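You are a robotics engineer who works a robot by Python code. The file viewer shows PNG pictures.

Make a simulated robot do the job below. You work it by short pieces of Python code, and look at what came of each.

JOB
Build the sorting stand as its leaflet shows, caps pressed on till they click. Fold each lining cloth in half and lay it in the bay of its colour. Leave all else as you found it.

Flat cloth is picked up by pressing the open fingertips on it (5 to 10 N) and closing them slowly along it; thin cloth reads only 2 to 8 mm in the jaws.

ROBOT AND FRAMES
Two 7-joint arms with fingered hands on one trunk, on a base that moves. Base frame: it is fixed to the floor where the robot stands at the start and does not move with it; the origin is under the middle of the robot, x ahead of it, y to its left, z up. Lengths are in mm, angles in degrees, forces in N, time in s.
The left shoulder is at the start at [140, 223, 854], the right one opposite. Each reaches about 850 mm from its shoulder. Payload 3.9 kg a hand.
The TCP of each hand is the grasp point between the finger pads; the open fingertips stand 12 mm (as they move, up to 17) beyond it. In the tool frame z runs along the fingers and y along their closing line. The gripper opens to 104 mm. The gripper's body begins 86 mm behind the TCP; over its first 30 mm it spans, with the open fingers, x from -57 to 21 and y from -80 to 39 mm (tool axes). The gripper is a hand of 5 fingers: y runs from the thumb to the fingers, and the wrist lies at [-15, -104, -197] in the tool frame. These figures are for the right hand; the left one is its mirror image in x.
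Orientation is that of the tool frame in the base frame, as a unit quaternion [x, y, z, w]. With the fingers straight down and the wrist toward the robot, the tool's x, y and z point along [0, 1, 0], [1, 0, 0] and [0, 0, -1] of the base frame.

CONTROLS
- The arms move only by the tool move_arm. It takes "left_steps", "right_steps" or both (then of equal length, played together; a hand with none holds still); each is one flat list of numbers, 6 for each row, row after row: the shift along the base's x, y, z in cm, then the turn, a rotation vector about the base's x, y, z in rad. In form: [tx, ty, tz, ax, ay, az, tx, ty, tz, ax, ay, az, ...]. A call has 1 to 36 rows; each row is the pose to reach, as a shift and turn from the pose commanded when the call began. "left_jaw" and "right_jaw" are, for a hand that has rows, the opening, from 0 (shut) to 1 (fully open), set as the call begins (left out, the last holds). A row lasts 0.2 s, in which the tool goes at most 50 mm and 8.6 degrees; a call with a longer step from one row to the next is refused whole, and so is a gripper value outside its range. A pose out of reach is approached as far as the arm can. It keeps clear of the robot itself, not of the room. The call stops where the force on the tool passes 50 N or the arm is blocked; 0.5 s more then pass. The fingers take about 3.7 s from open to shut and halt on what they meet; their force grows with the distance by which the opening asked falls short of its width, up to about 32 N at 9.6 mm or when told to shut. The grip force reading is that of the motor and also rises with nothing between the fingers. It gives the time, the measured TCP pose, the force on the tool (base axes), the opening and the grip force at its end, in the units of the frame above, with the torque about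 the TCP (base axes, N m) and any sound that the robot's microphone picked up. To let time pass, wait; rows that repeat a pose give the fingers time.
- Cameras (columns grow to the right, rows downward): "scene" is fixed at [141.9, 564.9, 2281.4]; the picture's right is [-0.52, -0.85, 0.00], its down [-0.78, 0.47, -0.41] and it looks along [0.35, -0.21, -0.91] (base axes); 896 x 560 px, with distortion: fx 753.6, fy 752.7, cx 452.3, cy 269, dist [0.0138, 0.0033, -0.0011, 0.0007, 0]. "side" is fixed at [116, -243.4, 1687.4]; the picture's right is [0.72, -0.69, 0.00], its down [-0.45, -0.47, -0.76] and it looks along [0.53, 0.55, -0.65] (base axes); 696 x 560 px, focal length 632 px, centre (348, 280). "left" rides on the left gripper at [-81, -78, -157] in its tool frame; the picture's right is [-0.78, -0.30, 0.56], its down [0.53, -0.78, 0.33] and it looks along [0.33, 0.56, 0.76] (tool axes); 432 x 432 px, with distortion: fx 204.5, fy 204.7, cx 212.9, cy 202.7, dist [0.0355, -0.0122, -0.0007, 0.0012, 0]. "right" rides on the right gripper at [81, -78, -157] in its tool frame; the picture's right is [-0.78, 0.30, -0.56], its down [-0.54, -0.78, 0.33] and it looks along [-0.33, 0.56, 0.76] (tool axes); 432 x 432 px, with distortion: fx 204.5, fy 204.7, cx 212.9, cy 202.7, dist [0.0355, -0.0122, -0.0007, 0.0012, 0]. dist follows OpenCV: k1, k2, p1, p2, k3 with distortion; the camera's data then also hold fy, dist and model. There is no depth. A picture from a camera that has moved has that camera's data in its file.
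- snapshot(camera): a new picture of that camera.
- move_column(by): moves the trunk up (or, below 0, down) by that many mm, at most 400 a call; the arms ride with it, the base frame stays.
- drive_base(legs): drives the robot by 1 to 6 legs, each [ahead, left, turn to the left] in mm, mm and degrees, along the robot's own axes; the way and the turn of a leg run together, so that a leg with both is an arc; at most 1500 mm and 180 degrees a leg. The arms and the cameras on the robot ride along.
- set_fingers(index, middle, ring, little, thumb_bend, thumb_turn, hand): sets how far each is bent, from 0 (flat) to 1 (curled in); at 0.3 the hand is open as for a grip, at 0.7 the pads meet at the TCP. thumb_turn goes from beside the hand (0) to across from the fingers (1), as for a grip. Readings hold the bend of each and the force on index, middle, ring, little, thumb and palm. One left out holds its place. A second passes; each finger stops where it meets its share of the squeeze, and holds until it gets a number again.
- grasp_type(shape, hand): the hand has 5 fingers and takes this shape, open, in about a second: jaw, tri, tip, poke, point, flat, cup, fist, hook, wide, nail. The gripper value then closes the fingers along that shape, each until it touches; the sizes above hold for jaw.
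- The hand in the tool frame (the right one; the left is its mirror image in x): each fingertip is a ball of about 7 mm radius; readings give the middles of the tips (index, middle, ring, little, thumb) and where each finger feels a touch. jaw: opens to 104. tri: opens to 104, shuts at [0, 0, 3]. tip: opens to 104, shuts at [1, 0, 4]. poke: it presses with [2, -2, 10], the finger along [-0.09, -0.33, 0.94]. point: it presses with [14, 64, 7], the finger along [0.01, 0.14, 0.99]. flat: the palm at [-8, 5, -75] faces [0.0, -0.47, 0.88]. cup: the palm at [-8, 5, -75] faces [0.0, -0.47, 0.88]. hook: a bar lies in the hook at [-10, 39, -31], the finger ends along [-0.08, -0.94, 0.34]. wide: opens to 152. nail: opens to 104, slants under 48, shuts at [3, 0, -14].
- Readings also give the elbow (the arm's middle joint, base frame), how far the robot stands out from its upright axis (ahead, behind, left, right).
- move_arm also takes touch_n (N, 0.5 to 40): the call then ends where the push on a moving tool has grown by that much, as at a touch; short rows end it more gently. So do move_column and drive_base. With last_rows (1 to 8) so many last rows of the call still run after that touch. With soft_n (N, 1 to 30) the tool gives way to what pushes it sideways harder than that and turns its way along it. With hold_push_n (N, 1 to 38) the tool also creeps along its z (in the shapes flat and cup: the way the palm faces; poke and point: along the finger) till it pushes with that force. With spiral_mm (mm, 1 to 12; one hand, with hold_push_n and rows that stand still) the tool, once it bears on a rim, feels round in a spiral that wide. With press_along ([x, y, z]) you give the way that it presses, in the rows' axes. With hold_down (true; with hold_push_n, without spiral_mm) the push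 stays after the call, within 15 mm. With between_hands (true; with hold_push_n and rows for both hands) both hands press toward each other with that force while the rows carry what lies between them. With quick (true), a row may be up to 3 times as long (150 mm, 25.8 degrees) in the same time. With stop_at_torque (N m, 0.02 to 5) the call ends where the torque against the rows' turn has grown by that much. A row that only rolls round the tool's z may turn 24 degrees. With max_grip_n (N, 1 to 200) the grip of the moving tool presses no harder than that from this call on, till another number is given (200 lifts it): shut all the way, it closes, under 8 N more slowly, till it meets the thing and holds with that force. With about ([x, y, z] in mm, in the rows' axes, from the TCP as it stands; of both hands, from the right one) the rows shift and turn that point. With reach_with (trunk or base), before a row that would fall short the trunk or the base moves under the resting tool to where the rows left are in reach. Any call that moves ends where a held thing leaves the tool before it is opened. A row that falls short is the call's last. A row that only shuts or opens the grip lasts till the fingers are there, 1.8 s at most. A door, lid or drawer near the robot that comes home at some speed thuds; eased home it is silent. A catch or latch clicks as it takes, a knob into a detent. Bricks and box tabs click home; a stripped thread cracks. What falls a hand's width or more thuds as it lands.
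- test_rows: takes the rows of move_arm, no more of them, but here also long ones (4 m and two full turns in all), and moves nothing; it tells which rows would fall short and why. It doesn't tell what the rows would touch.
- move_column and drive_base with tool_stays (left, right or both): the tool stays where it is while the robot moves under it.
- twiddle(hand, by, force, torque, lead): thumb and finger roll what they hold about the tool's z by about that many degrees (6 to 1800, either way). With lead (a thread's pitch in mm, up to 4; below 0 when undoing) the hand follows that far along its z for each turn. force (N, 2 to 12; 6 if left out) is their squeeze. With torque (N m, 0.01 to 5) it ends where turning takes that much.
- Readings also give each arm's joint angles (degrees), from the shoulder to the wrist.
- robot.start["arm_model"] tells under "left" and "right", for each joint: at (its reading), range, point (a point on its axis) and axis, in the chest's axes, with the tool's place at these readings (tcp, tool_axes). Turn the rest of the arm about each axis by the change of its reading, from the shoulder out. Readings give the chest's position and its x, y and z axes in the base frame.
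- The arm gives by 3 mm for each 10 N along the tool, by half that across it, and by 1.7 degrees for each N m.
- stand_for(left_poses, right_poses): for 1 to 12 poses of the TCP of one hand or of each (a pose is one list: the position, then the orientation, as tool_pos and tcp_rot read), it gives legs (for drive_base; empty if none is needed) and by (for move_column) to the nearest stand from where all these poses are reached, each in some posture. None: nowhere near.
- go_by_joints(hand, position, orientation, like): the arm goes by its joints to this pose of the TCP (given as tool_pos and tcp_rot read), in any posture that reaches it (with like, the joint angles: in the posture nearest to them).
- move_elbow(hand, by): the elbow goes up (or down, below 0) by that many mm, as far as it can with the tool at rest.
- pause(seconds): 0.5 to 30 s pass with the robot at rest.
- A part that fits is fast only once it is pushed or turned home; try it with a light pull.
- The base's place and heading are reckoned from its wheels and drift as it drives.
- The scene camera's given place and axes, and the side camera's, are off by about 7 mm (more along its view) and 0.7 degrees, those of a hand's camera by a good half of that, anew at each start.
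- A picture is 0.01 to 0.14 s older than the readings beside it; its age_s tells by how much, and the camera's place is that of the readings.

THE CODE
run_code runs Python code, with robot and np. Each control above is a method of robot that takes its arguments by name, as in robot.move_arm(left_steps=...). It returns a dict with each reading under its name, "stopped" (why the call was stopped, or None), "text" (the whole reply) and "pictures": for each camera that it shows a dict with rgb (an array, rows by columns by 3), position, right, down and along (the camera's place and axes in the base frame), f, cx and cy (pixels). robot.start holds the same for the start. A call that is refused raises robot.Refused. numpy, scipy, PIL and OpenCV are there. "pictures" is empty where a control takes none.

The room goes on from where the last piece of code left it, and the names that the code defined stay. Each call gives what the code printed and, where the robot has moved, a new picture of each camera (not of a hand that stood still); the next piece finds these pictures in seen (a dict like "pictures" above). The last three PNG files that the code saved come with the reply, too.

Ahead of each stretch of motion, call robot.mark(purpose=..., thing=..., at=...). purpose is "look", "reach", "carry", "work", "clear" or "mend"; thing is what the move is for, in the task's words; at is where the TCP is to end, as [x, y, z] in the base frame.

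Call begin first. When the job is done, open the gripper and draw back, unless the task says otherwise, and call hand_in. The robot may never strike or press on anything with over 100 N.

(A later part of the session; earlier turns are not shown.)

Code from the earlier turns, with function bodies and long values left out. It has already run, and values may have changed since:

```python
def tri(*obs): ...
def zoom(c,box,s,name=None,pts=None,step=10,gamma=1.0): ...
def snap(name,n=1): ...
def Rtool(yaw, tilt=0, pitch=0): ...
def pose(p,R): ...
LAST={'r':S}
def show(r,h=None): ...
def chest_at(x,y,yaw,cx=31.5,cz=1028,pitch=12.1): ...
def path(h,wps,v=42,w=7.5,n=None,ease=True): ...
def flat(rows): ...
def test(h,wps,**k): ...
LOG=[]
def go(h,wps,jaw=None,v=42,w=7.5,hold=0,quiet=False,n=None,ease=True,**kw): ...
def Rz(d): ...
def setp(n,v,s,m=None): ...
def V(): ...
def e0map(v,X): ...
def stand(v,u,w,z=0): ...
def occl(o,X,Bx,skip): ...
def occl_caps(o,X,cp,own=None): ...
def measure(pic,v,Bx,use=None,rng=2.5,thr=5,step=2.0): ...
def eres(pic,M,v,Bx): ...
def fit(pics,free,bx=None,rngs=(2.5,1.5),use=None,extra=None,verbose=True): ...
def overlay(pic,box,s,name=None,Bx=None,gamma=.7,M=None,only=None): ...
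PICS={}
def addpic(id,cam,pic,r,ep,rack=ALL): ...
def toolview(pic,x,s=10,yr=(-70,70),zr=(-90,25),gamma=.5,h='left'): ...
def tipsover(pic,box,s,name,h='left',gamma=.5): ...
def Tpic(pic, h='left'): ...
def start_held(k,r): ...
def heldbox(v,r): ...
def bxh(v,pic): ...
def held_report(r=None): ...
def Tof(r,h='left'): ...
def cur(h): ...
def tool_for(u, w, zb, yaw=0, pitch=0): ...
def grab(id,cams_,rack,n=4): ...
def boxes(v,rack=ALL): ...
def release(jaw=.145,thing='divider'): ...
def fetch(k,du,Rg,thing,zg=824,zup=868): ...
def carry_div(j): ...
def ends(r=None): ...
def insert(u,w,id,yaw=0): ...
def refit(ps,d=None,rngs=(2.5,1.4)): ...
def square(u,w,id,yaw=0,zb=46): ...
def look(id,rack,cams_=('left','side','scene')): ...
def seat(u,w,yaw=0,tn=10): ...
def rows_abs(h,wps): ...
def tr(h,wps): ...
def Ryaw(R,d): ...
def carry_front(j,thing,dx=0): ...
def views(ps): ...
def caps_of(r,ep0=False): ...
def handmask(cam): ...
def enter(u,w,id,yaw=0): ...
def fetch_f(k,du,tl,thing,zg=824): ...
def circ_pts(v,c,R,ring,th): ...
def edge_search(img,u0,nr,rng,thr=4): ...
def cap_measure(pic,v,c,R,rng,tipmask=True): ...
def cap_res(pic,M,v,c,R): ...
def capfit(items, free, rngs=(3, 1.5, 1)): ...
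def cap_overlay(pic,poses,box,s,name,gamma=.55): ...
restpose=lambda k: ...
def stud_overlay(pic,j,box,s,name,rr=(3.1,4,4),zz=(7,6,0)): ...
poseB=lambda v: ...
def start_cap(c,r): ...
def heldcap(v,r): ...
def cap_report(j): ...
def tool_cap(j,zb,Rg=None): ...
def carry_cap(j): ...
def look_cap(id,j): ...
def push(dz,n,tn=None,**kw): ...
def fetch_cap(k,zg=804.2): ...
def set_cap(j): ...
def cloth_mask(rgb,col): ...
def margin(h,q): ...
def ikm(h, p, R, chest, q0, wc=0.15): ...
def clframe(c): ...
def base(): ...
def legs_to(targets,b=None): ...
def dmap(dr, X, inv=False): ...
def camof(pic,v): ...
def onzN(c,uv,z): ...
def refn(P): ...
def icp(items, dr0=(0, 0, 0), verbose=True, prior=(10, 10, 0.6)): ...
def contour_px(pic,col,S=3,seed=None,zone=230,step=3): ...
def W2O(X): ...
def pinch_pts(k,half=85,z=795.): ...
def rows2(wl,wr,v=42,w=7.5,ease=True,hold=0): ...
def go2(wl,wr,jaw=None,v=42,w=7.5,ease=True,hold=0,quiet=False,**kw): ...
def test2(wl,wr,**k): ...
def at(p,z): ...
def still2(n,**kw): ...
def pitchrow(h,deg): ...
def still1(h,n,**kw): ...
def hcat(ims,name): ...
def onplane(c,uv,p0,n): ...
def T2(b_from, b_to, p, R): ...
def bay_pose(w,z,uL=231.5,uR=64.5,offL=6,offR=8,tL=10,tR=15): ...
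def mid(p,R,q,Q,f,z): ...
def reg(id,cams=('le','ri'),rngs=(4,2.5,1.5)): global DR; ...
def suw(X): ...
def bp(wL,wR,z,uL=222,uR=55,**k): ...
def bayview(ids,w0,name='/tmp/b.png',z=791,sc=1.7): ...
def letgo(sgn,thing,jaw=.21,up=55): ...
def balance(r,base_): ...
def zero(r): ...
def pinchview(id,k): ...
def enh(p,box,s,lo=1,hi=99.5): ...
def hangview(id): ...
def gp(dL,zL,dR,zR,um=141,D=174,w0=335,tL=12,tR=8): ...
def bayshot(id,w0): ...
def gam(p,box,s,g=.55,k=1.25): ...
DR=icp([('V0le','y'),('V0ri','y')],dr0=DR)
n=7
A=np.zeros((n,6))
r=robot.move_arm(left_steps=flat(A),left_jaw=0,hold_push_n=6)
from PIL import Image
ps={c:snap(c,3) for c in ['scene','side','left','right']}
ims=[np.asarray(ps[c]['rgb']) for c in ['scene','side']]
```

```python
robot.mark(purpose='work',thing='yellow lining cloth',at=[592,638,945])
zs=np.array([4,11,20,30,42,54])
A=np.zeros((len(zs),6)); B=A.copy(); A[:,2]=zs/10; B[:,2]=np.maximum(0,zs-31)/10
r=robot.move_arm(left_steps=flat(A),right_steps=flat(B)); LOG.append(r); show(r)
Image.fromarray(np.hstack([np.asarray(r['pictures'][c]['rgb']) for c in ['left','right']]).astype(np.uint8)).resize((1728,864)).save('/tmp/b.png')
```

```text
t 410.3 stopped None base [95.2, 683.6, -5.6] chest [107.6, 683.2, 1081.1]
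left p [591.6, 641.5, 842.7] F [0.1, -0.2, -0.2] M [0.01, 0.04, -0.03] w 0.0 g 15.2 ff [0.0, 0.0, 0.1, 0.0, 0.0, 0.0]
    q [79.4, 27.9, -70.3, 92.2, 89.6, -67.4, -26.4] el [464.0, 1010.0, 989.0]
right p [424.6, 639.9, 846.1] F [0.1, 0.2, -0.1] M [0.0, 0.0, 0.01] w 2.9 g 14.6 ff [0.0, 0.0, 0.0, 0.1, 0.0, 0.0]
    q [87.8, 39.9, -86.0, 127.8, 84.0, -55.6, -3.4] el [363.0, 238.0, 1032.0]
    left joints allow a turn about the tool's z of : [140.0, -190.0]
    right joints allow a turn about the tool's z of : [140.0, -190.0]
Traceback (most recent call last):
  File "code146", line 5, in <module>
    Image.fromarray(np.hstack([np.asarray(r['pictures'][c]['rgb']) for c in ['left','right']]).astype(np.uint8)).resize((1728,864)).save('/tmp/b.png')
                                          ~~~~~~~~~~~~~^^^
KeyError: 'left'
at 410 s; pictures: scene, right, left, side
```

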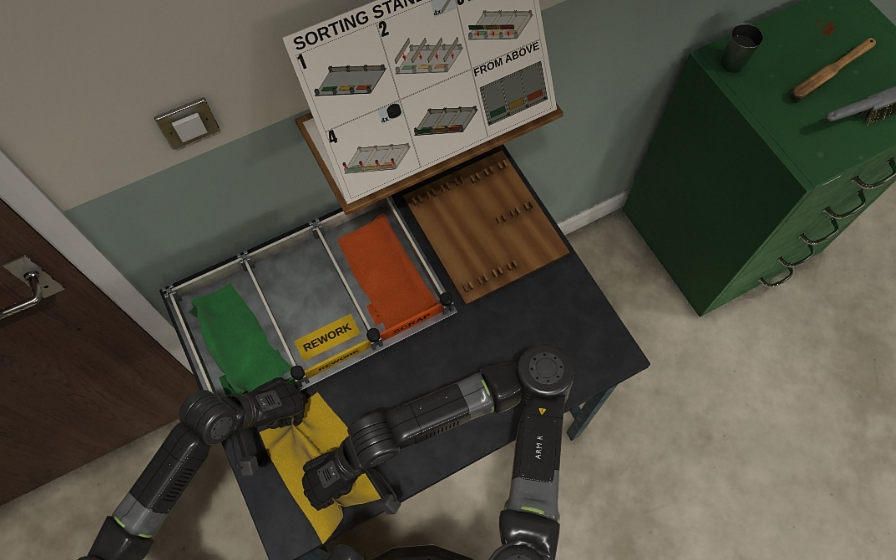

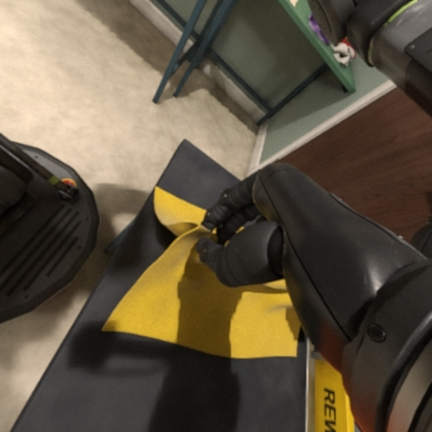

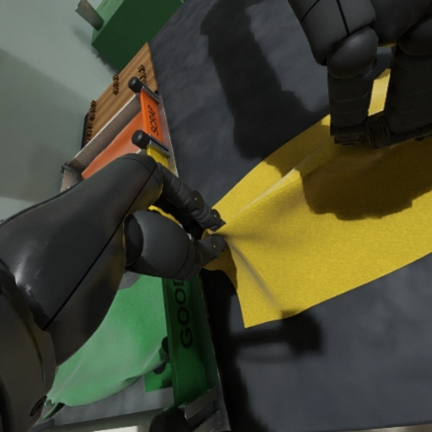

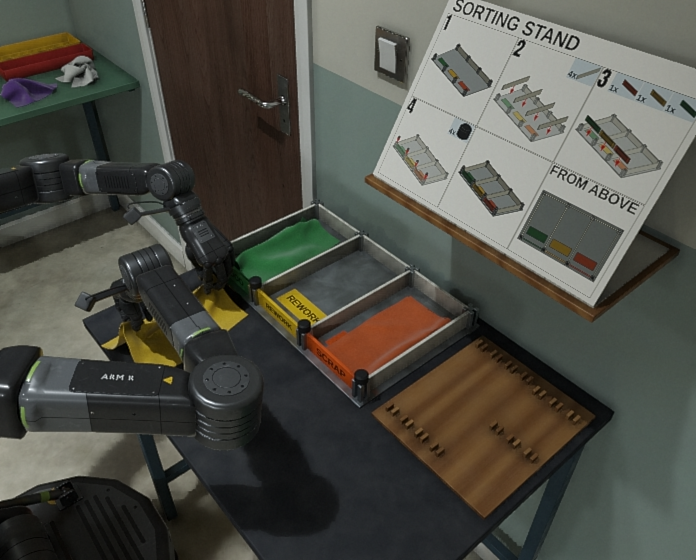

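```python
pl=snap('left',4); pr=snap('right',4); psc=snap('scene',4); psi=snap('side',4)
hcat([zoom(pl,(160,170,330,340),5,None,step=20,gamma=.6),zoom(pr,(130,170,320,370),4.2,None,step=20,gamma=.6)],'/tmp/a.png')
hcat([zoom(psc,(230,360,400,530),5,None,step=20,gamma=.6),zoom(psi,(100,220,270,390),5,None,step=20,gamma=.6)],'/tmp/b.png')
print({k:v for k,v in LAST['r'].items() if k.startswith('left')})
```

```text
{'left_tool_pos': [591.6, 641.5, 842.7], 'left_tcp_rot': [1.0, -0.003, 0.001, 0.0], 'left_contact_force': [0.1, -0.2, -0.2], 'left_moment': [0.01, 0.04, -0.03], 'left_width': 0.0, 'left_grip_force': 15.2, 'left_shape': 'jaw', 'left_bend': [0.68, 0.71, 0.72, 0.72, 0.69, 1.0], 'left_finger forces': [0.0, 0.0, 0.1, 0.0, 0.0, 0.0], 'left_fingertips': [[-8.8, 5.1, 5.2], [11.5, 4.0, 2.9], [28.1, 0.3, 0.2], [43.5, 2.9, -12.0], [-0.7, -7.7, 1.7]], 'left_joint angles': [79.4, 27.9, -70.3, 92.2, 89.6, -67.4, -26.4], 'left_elbow': [464.0, 1010.0, 989.0], "left joints allow a turn about the tool's z of": [140.0, -190.0]}
at 410 s; pictures: a.png, b.png
```

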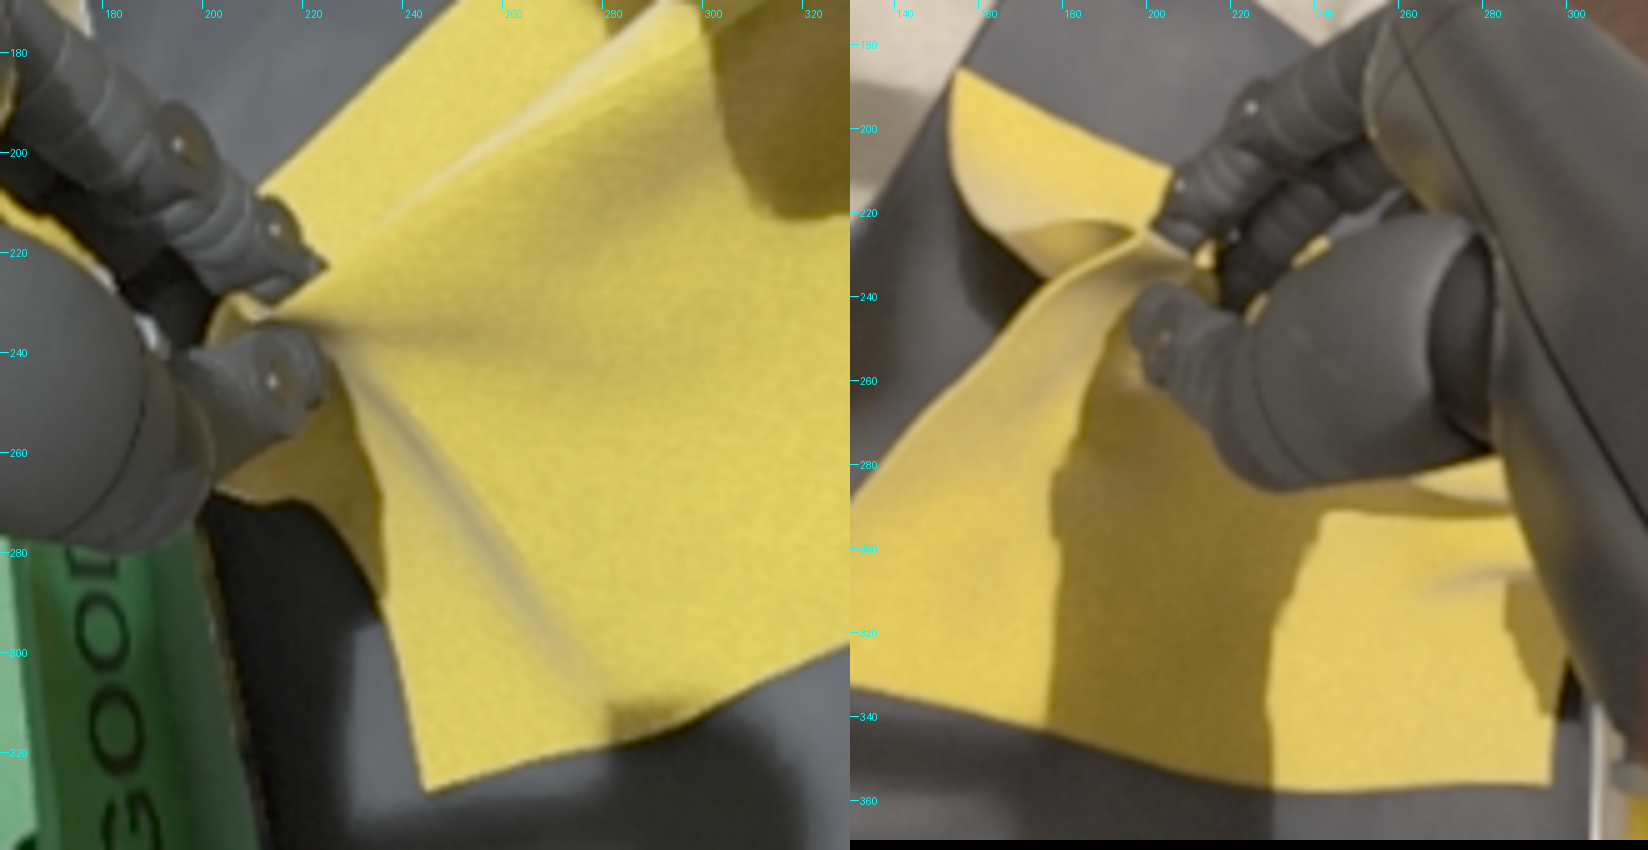

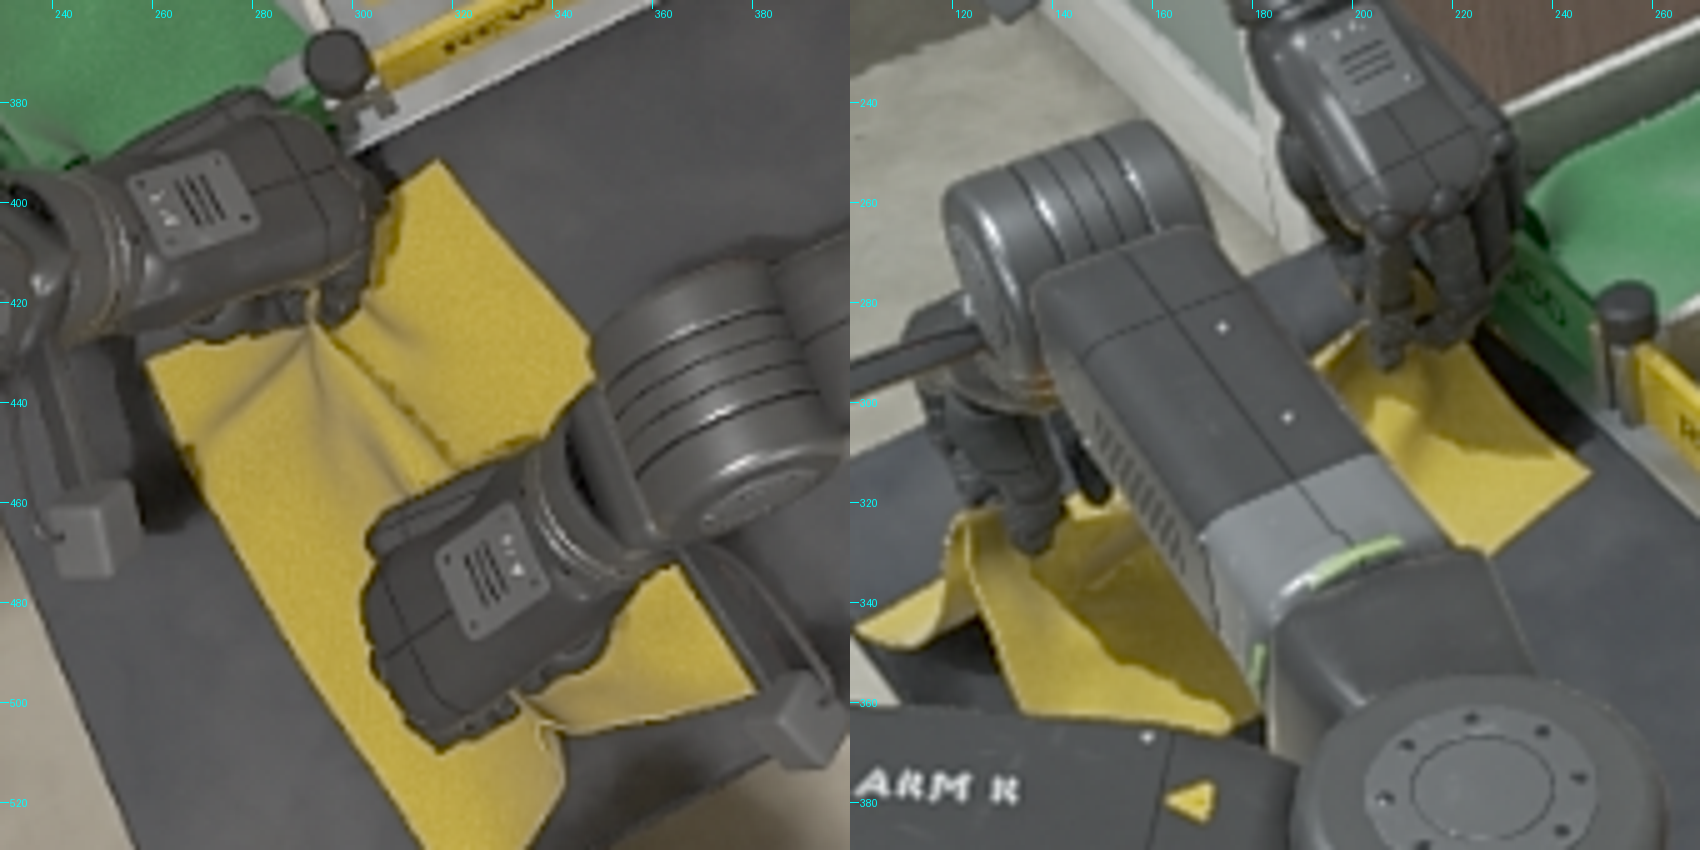

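```python
pL,RL=cur('left'); pR,RR=cur('right'); hd=base()[2]
D=np.linalg.norm((pL-pR)[:2]); m=(pL+pR)/2; print(D,m)
e=Rz(hd)@[1,0,0]
qL=at(m+e*D/2,966); qR=at(m-e*D/2,966); QL=Rtool(hd-90,0); QR=Rtool(hd+90,0)
wl=[(at(pL,890),RL),mid(pL,RL,qL,QL,.35,930),(qL,QL)]
wr=[(at(pR,891),RR),mid(pR,RR,qR,QR,.35,930),(qR,QR)]
t=test2(wl,wr,v=14)
robot.mark(purpose='work',thing='yellow lining cloth',at=[float(x) for x in qL])
r=go2(wl,wr,v=14)
C=hangview('yh')
```

```text
167.007664494777 [508.1 640.7 844.4]
11 rows: every row is in reach
left fingertips at the last pose, as now bent (base frame): [[582.0, 628.0, 961.0], [602.0, 626.0, 963.0], [619.0, 630.0, 966.0], [634.0, 626.0, 978.0], [591.0, 639.0, 964.0]]
right fingertips at the last pose, as now bent (base frame): [[420.0, 661.0, 962.0], [436.0, 652.0, 962.0], [454.0, 649.0, 966.0], [469.0, 648.0, 978.0], [423.0, 645.0, 965.0]]
t 413.0 stopped None base [95.2, 683.6, -5.6] chest [107.4, 683.2, 1081.8]
left p [591.4, 631.6, 965.6] F [0.4, -0.4, -0.3] M [0.05, 0.05, -0.04] w 0.0 g 14.9 ff [0.1, 0.0, 0.1, 0.1, 0.1, 0.0]
    q [91.4, 23.2, -64.7, 86.7, 99.8, -79.5, -27.2] el [483.0, 984.0, 1052.0]
right p [425.3, 649.2, 965.7] F [0.0, 0.0, -0.1] M [0.03, -0.01, 0.01] w 2.9 g 14.9 ff [0.0, 0.0, 0.1, 0.0, 0.1, 0.0]
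    q [101.2, 36.3, -75.7, 124.6, 101.8, -65.0, -0.3] el [379.0, 253.0, 1099.0]
    left joints allow a turn about the tool's z of : [90.0, -110.0]
    right joints allow a turn about the tool's z of : [200.0, -180.0]
at 414 s; pictures: scene, right, left, side, a.png, b.png
```

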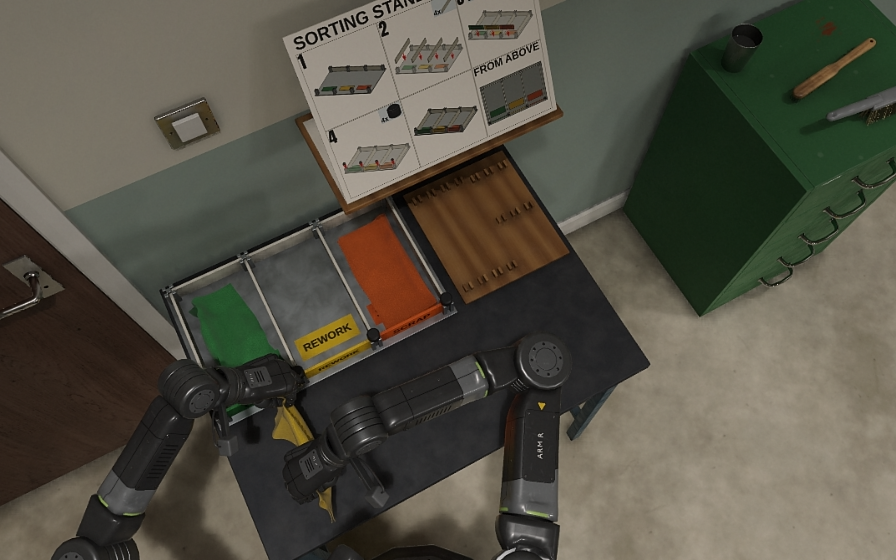

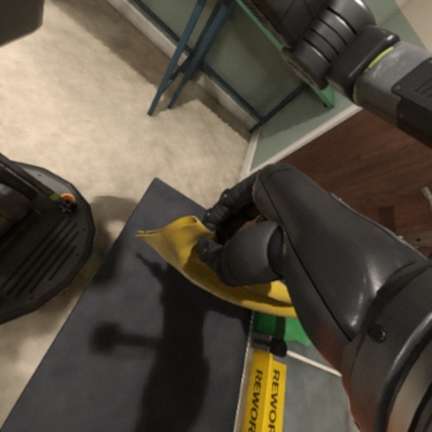

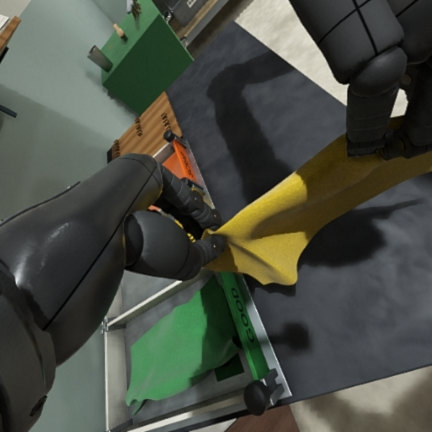

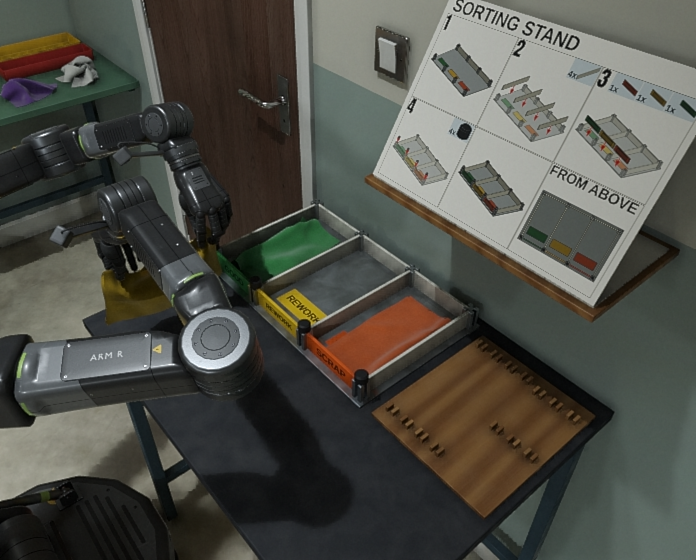

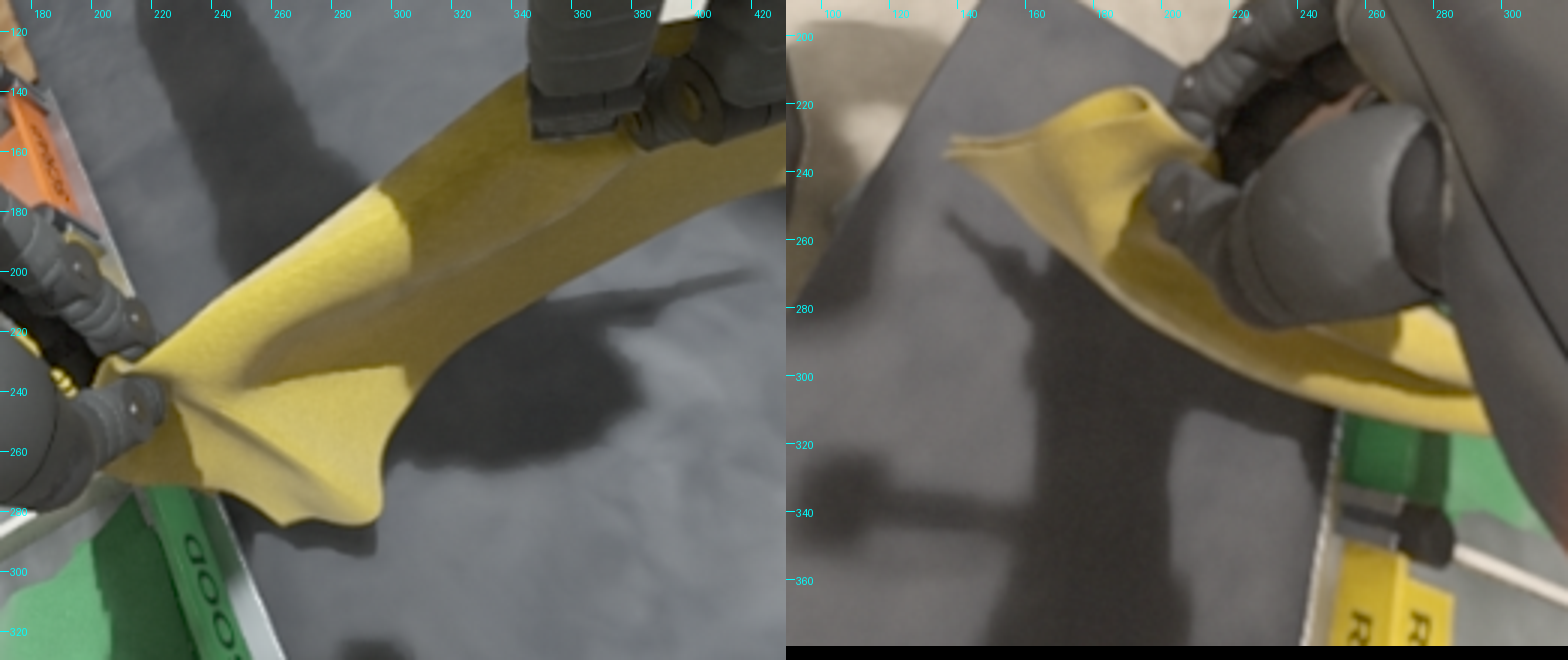

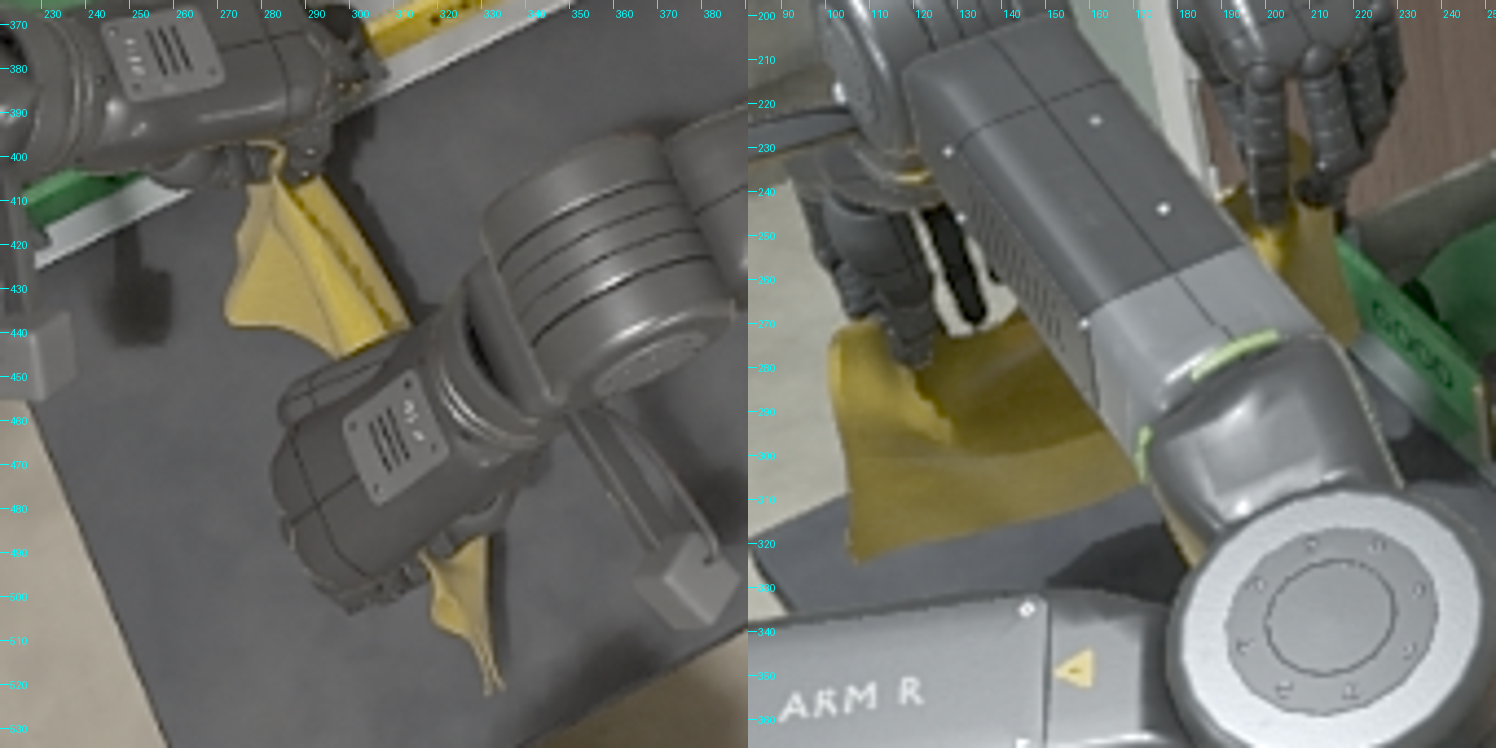

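```python
def rel(X):
    X=W2O(X); m=cur('right')[0]; return np.round((X-m)@Rz(base()[2]),1)
for nm,obs in dict(nearR=[('ri',(136.5,235)),('sc',(333,520.5)),('si',(107,324))],nearL=[('ri',(138,231)),('sc',(330,521))],flare=[('le',(293,283)),('sc',(272,437))],c2=[('le',(263,285)),('sc',(274,420))],neartop=[('ri',(190,217)),('sc',(319,503)),('si',(103,272))]).items():
    X,e=tri(*[(C[k],np.array(uv,float)) for k,uv in obs]); print(nm,rel(X),e)
hcat([zoom(PICS['yhle']['pic'],(180,200,320,310),7,None,step=10,gamma=.7),zoom(PICS['yhsc']['pic'],(255,385,325,455),11,None,step=10,gamma=.7)],'/tmp/a.png')
hcat([zoom(PICS['yhsi']['pic'],(150,210,250,350),6,None,step=10,gamma=.7),zoom(PICS['yhri']['pic'],(120,200,320,340),5,None,step=10,gamma=.7)],'/tmp/b.png')
```

```text
nearR [ -44.6    7.1 -100.5] [array([ 0.8, -0.1]), array([0.4, 0.3]), array([-0. ,  0.1])]
nearL [ -44.4   12.3 -100.2] [array([1.7, 0.5]), array([0.6, 1. ])]
flare [138.5  48.4 -77.1] [array([ 0.8, -0. ]), array([-0. , -0.4])]
c2 [172.3  35.9 -92.6] [array([ 1.4, -0.8]), array([-0.5, -0.8])]
neartop [-25.8   7.4  12.7] [array([3.2, 0.3]), array([ 0.2, -0.1]), array([-1.1,  1.2])]
at 414 s; pictures: a.png, b.png
```

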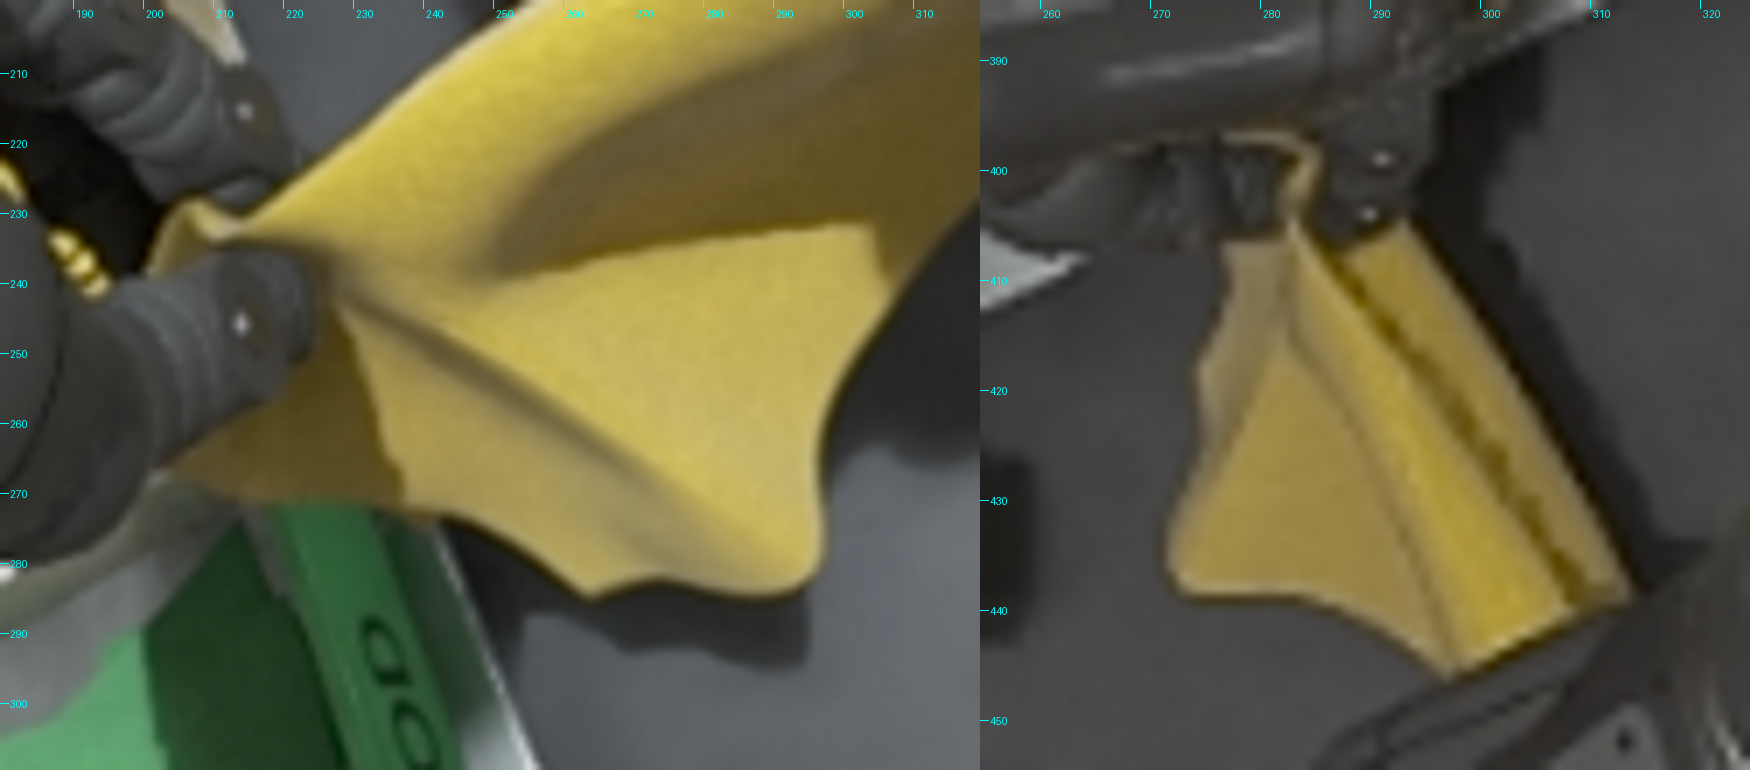

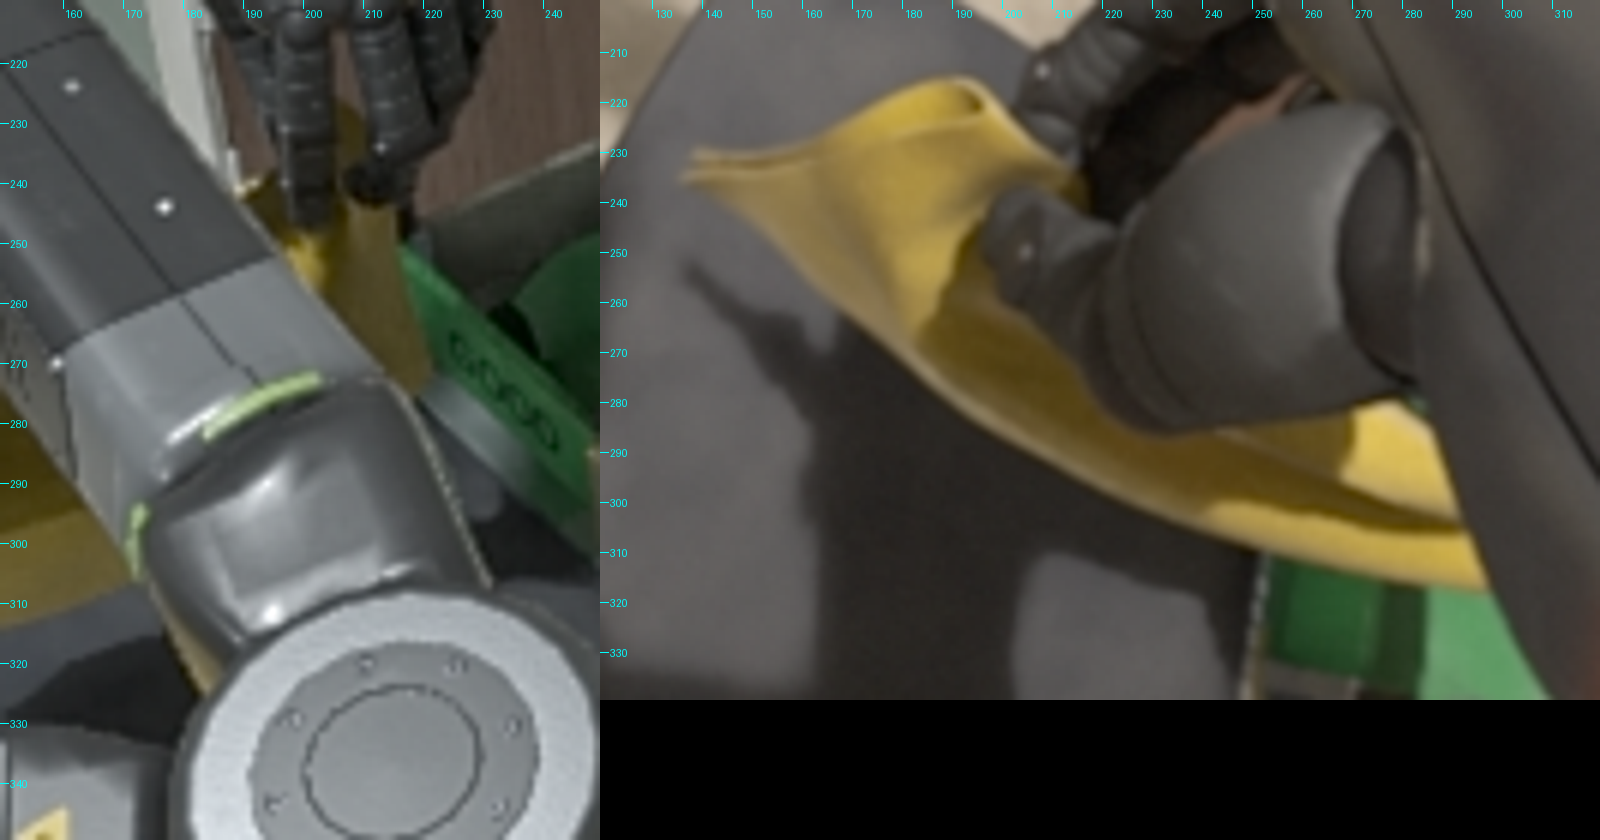

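```python
b0=base(); Dy=float(np.linalg.norm(cur('left')[0]-cur('right')[0])); print(Dy)
def lay(d,z,um=149,tL=10,tR=12): return gp(d,z,d,z,um=um,D=Dy,w0=169,tL=tL,tR=tR)
seq=[(128,935),(126,895),(108,865),(78,838),(46,815)]
for d,z in seq:
    a,b=lay(d,z); print(d,z,a[0].round(0),b[0].round(0),'wristL',(a[0]+a[1].apply([15,-104,-197])).round(0),'wristR',(b[0]+b[1].apply([-15,-104,-197])).round(0))
for bt in [(235,490,-4),(215,510,-4),(195,535,-4),(170,560,-4),(235,490,2)]:
    wl=[T2(bt,b0,*lay(d,z)[0]) for d,z in seq]; wr=[T2(bt,b0,*lay(d,z)[1]) for d,z in seq]
    print(bt,'leg dist',np.hypot(408-bt[0],750-bt[1]).round(0),end=' ')
    A,B=rows2(wl,wr); t=robot.test_rows(left_steps=flat(A),right_steps=flat(B)); print(t['text'].split('\n')[0][:300])
print(LAST['r'].keys())
print([ (k,v) for k,v in LAST['r'].items() if 'stands out' in k or 'reach' in k or 'out' in k])
```

```text
167.02987756685926
128 935 [899. 538. 935.] [732. 550. 935.] wristL [ 887.  643. 1132.] wristR [ 699.  448. 1131.]
126 895 [899. 536. 895.] [732. 548. 895.] wristL [ 887.  641. 1092.] wristR [ 699.  446. 1091.]
108 865 [898. 518. 865.] [731. 530. 865.] wristL [ 886.  623. 1062.] wristR [ 697.  428. 1061.]
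78 838 [896. 488. 838.] [729. 500. 838.] wristL [ 883.  593. 1035.] wristR [ 695.  398. 1034.]
46 815 [893. 456. 815.] [727. 468. 815.] wristL [ 881.  561. 1012.] wristR [ 693.  366. 1011.]
(235, 490, -4) leg dist 312.0 every row is in reach
(215, 510, -4) leg dist 308.0 every row is in reach
(195, 535, -4) leg dist 303.0 left hand would fall short: row 6, 7, 8, 9, 10, 11 (row 6: the arm is stretched; short by 11.0 mm and 0.0 degrees; the last pose is in reach with the trunk moved by -50.0 mm; with reach_with the robot looks for a place from which the rows are in reach)
(170, 560, -4) leg dist 305.0 left hand would fall short: row 5, 6, 7, 8, 9, 10, 11, 12 (row 5: the arm is stretched; short by 19.0 mm and 1.0 degrees; the last pose is in reach with the trunk moved by -150.0 mm; with reach_with the robot looks for a place from which the rows are in reach)
(235, 490, 2) leg dist 312.0 every row is in reach
dict_keys(['stopped', 'text', 'time', 'left_tool_pos', 'left_tcp_rot', 'left_contact_force', 'left_moment', 'left_width', 'left_grip_force', 'left_shape', 'left_bend', 'left_finger forces', 'left_fingertips', 'left_joint angles', 'left_elbow', 'right_tool_pos', 'right_tcp_rot', 'right_contact_force', 'right_moment', 'right_width', 'right_grip_force', 'right_shape', 'right_bend', 'right_finger forces', 'right_fingertips', 'right_joint angles', 'right_elbow', "left joints allow a turn about the tool's z of", "right joints allow a turn about the tool's z of", 'trunk travel left (down, up)', 'robot x, y, heading', 'stands out', 'chest position', 'chest axes', 'pictures'])
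[("left joints allow a turn about the tool's z of", [90.0, -110.0]), ("right joints allow a turn about the tool's z of", [200.0, -180.0]), ('stands out', [560.0, 420.0, 410.0, 470.0])]
at 414 s; pictures: scene, side
```

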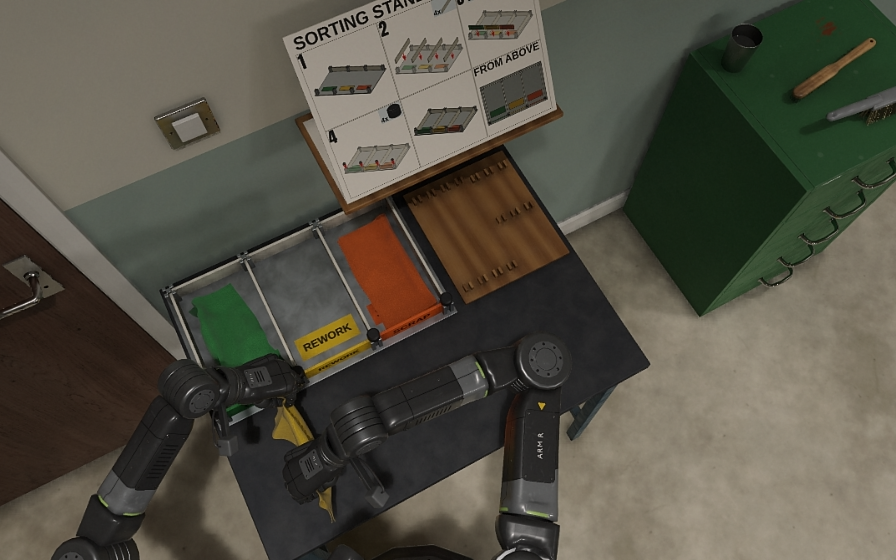

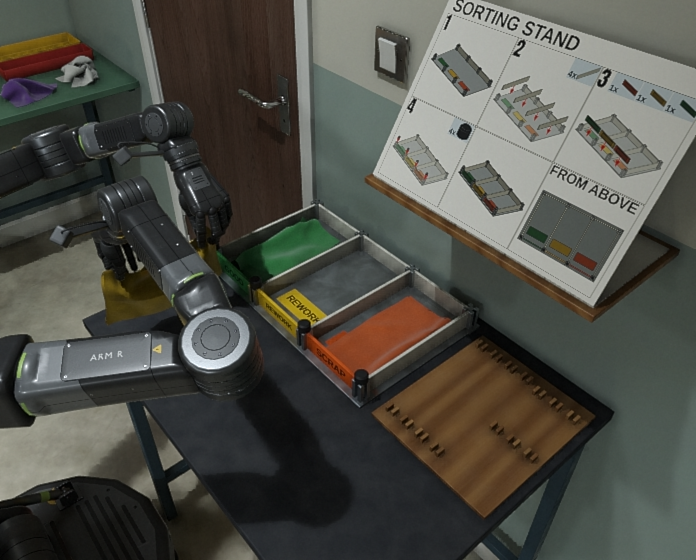

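```python
bt=(232,492,-4.05); L=legs_to([(150,556,-4.8),bt]); print(L)
robot.mark(purpose='carry',thing='yellow lining cloth',at=[float(x) for x in T2(base(),bt,*cur('left'))[0]])
r=robot.drive_base(legs=L); LOG.append(r); show(r)
C=hangview('yi'); print(DR); print(reg('yi'))
```

```text
[[66.1, -122.1, 0.8], [86.7, -57.5, 0.75]]
t 416.4 stopped None base [232.3, 493.8, -4.2] chest [244.0, 491.7, 1081.8]
left p [728.4, 453.2, 966.0] F [0.4, -0.4, -0.1] M [0.05, 0.07, -0.05] w 0.0 g 15.1 ff [0.0, 0.1, 0.0, 0.0, 0.0, 0.1]
    q [91.3, 23.3, -64.6, 86.8, 100.0, -79.5, -27.6] el [612.0, 802.0, 1052.0]
right p [562.4, 465.8, 966.2] F [0.1, 0.0, -0.1] M [0.04, 0.0, 0.02] w 2.9 g 15.4 ff [0.1, 0.0, 0.0, 0.1, 0.0, 0.0]
    q [101.1, 36.4, -75.6, 124.7, 102.0, -64.9, -0.4] el [526.0, 68.0, 1099.0]
[-2.42  2.94  0.13]
yile 531 med|e| 0.23; yiri 277 med|e| 0.38; 
dr_yi [-1.62  2.73  0.31] +- [0.43 0.43 0.06]
n_yile [-0.09 -0.34 -0.37 -0.01  0.01 -0.05] +- [0.35 0.34 0.29 0.06 0.05 0.06]
n_yiri [ 0.2   0.07  0.13 -0.04 -0.02  0.02] +- [0.35 0.35 0.35 0.05 0.05 0.05]
[-1.62  2.73  0.31]
at 417 s; pictures: scene, right, left, side, a.png, b.png
```

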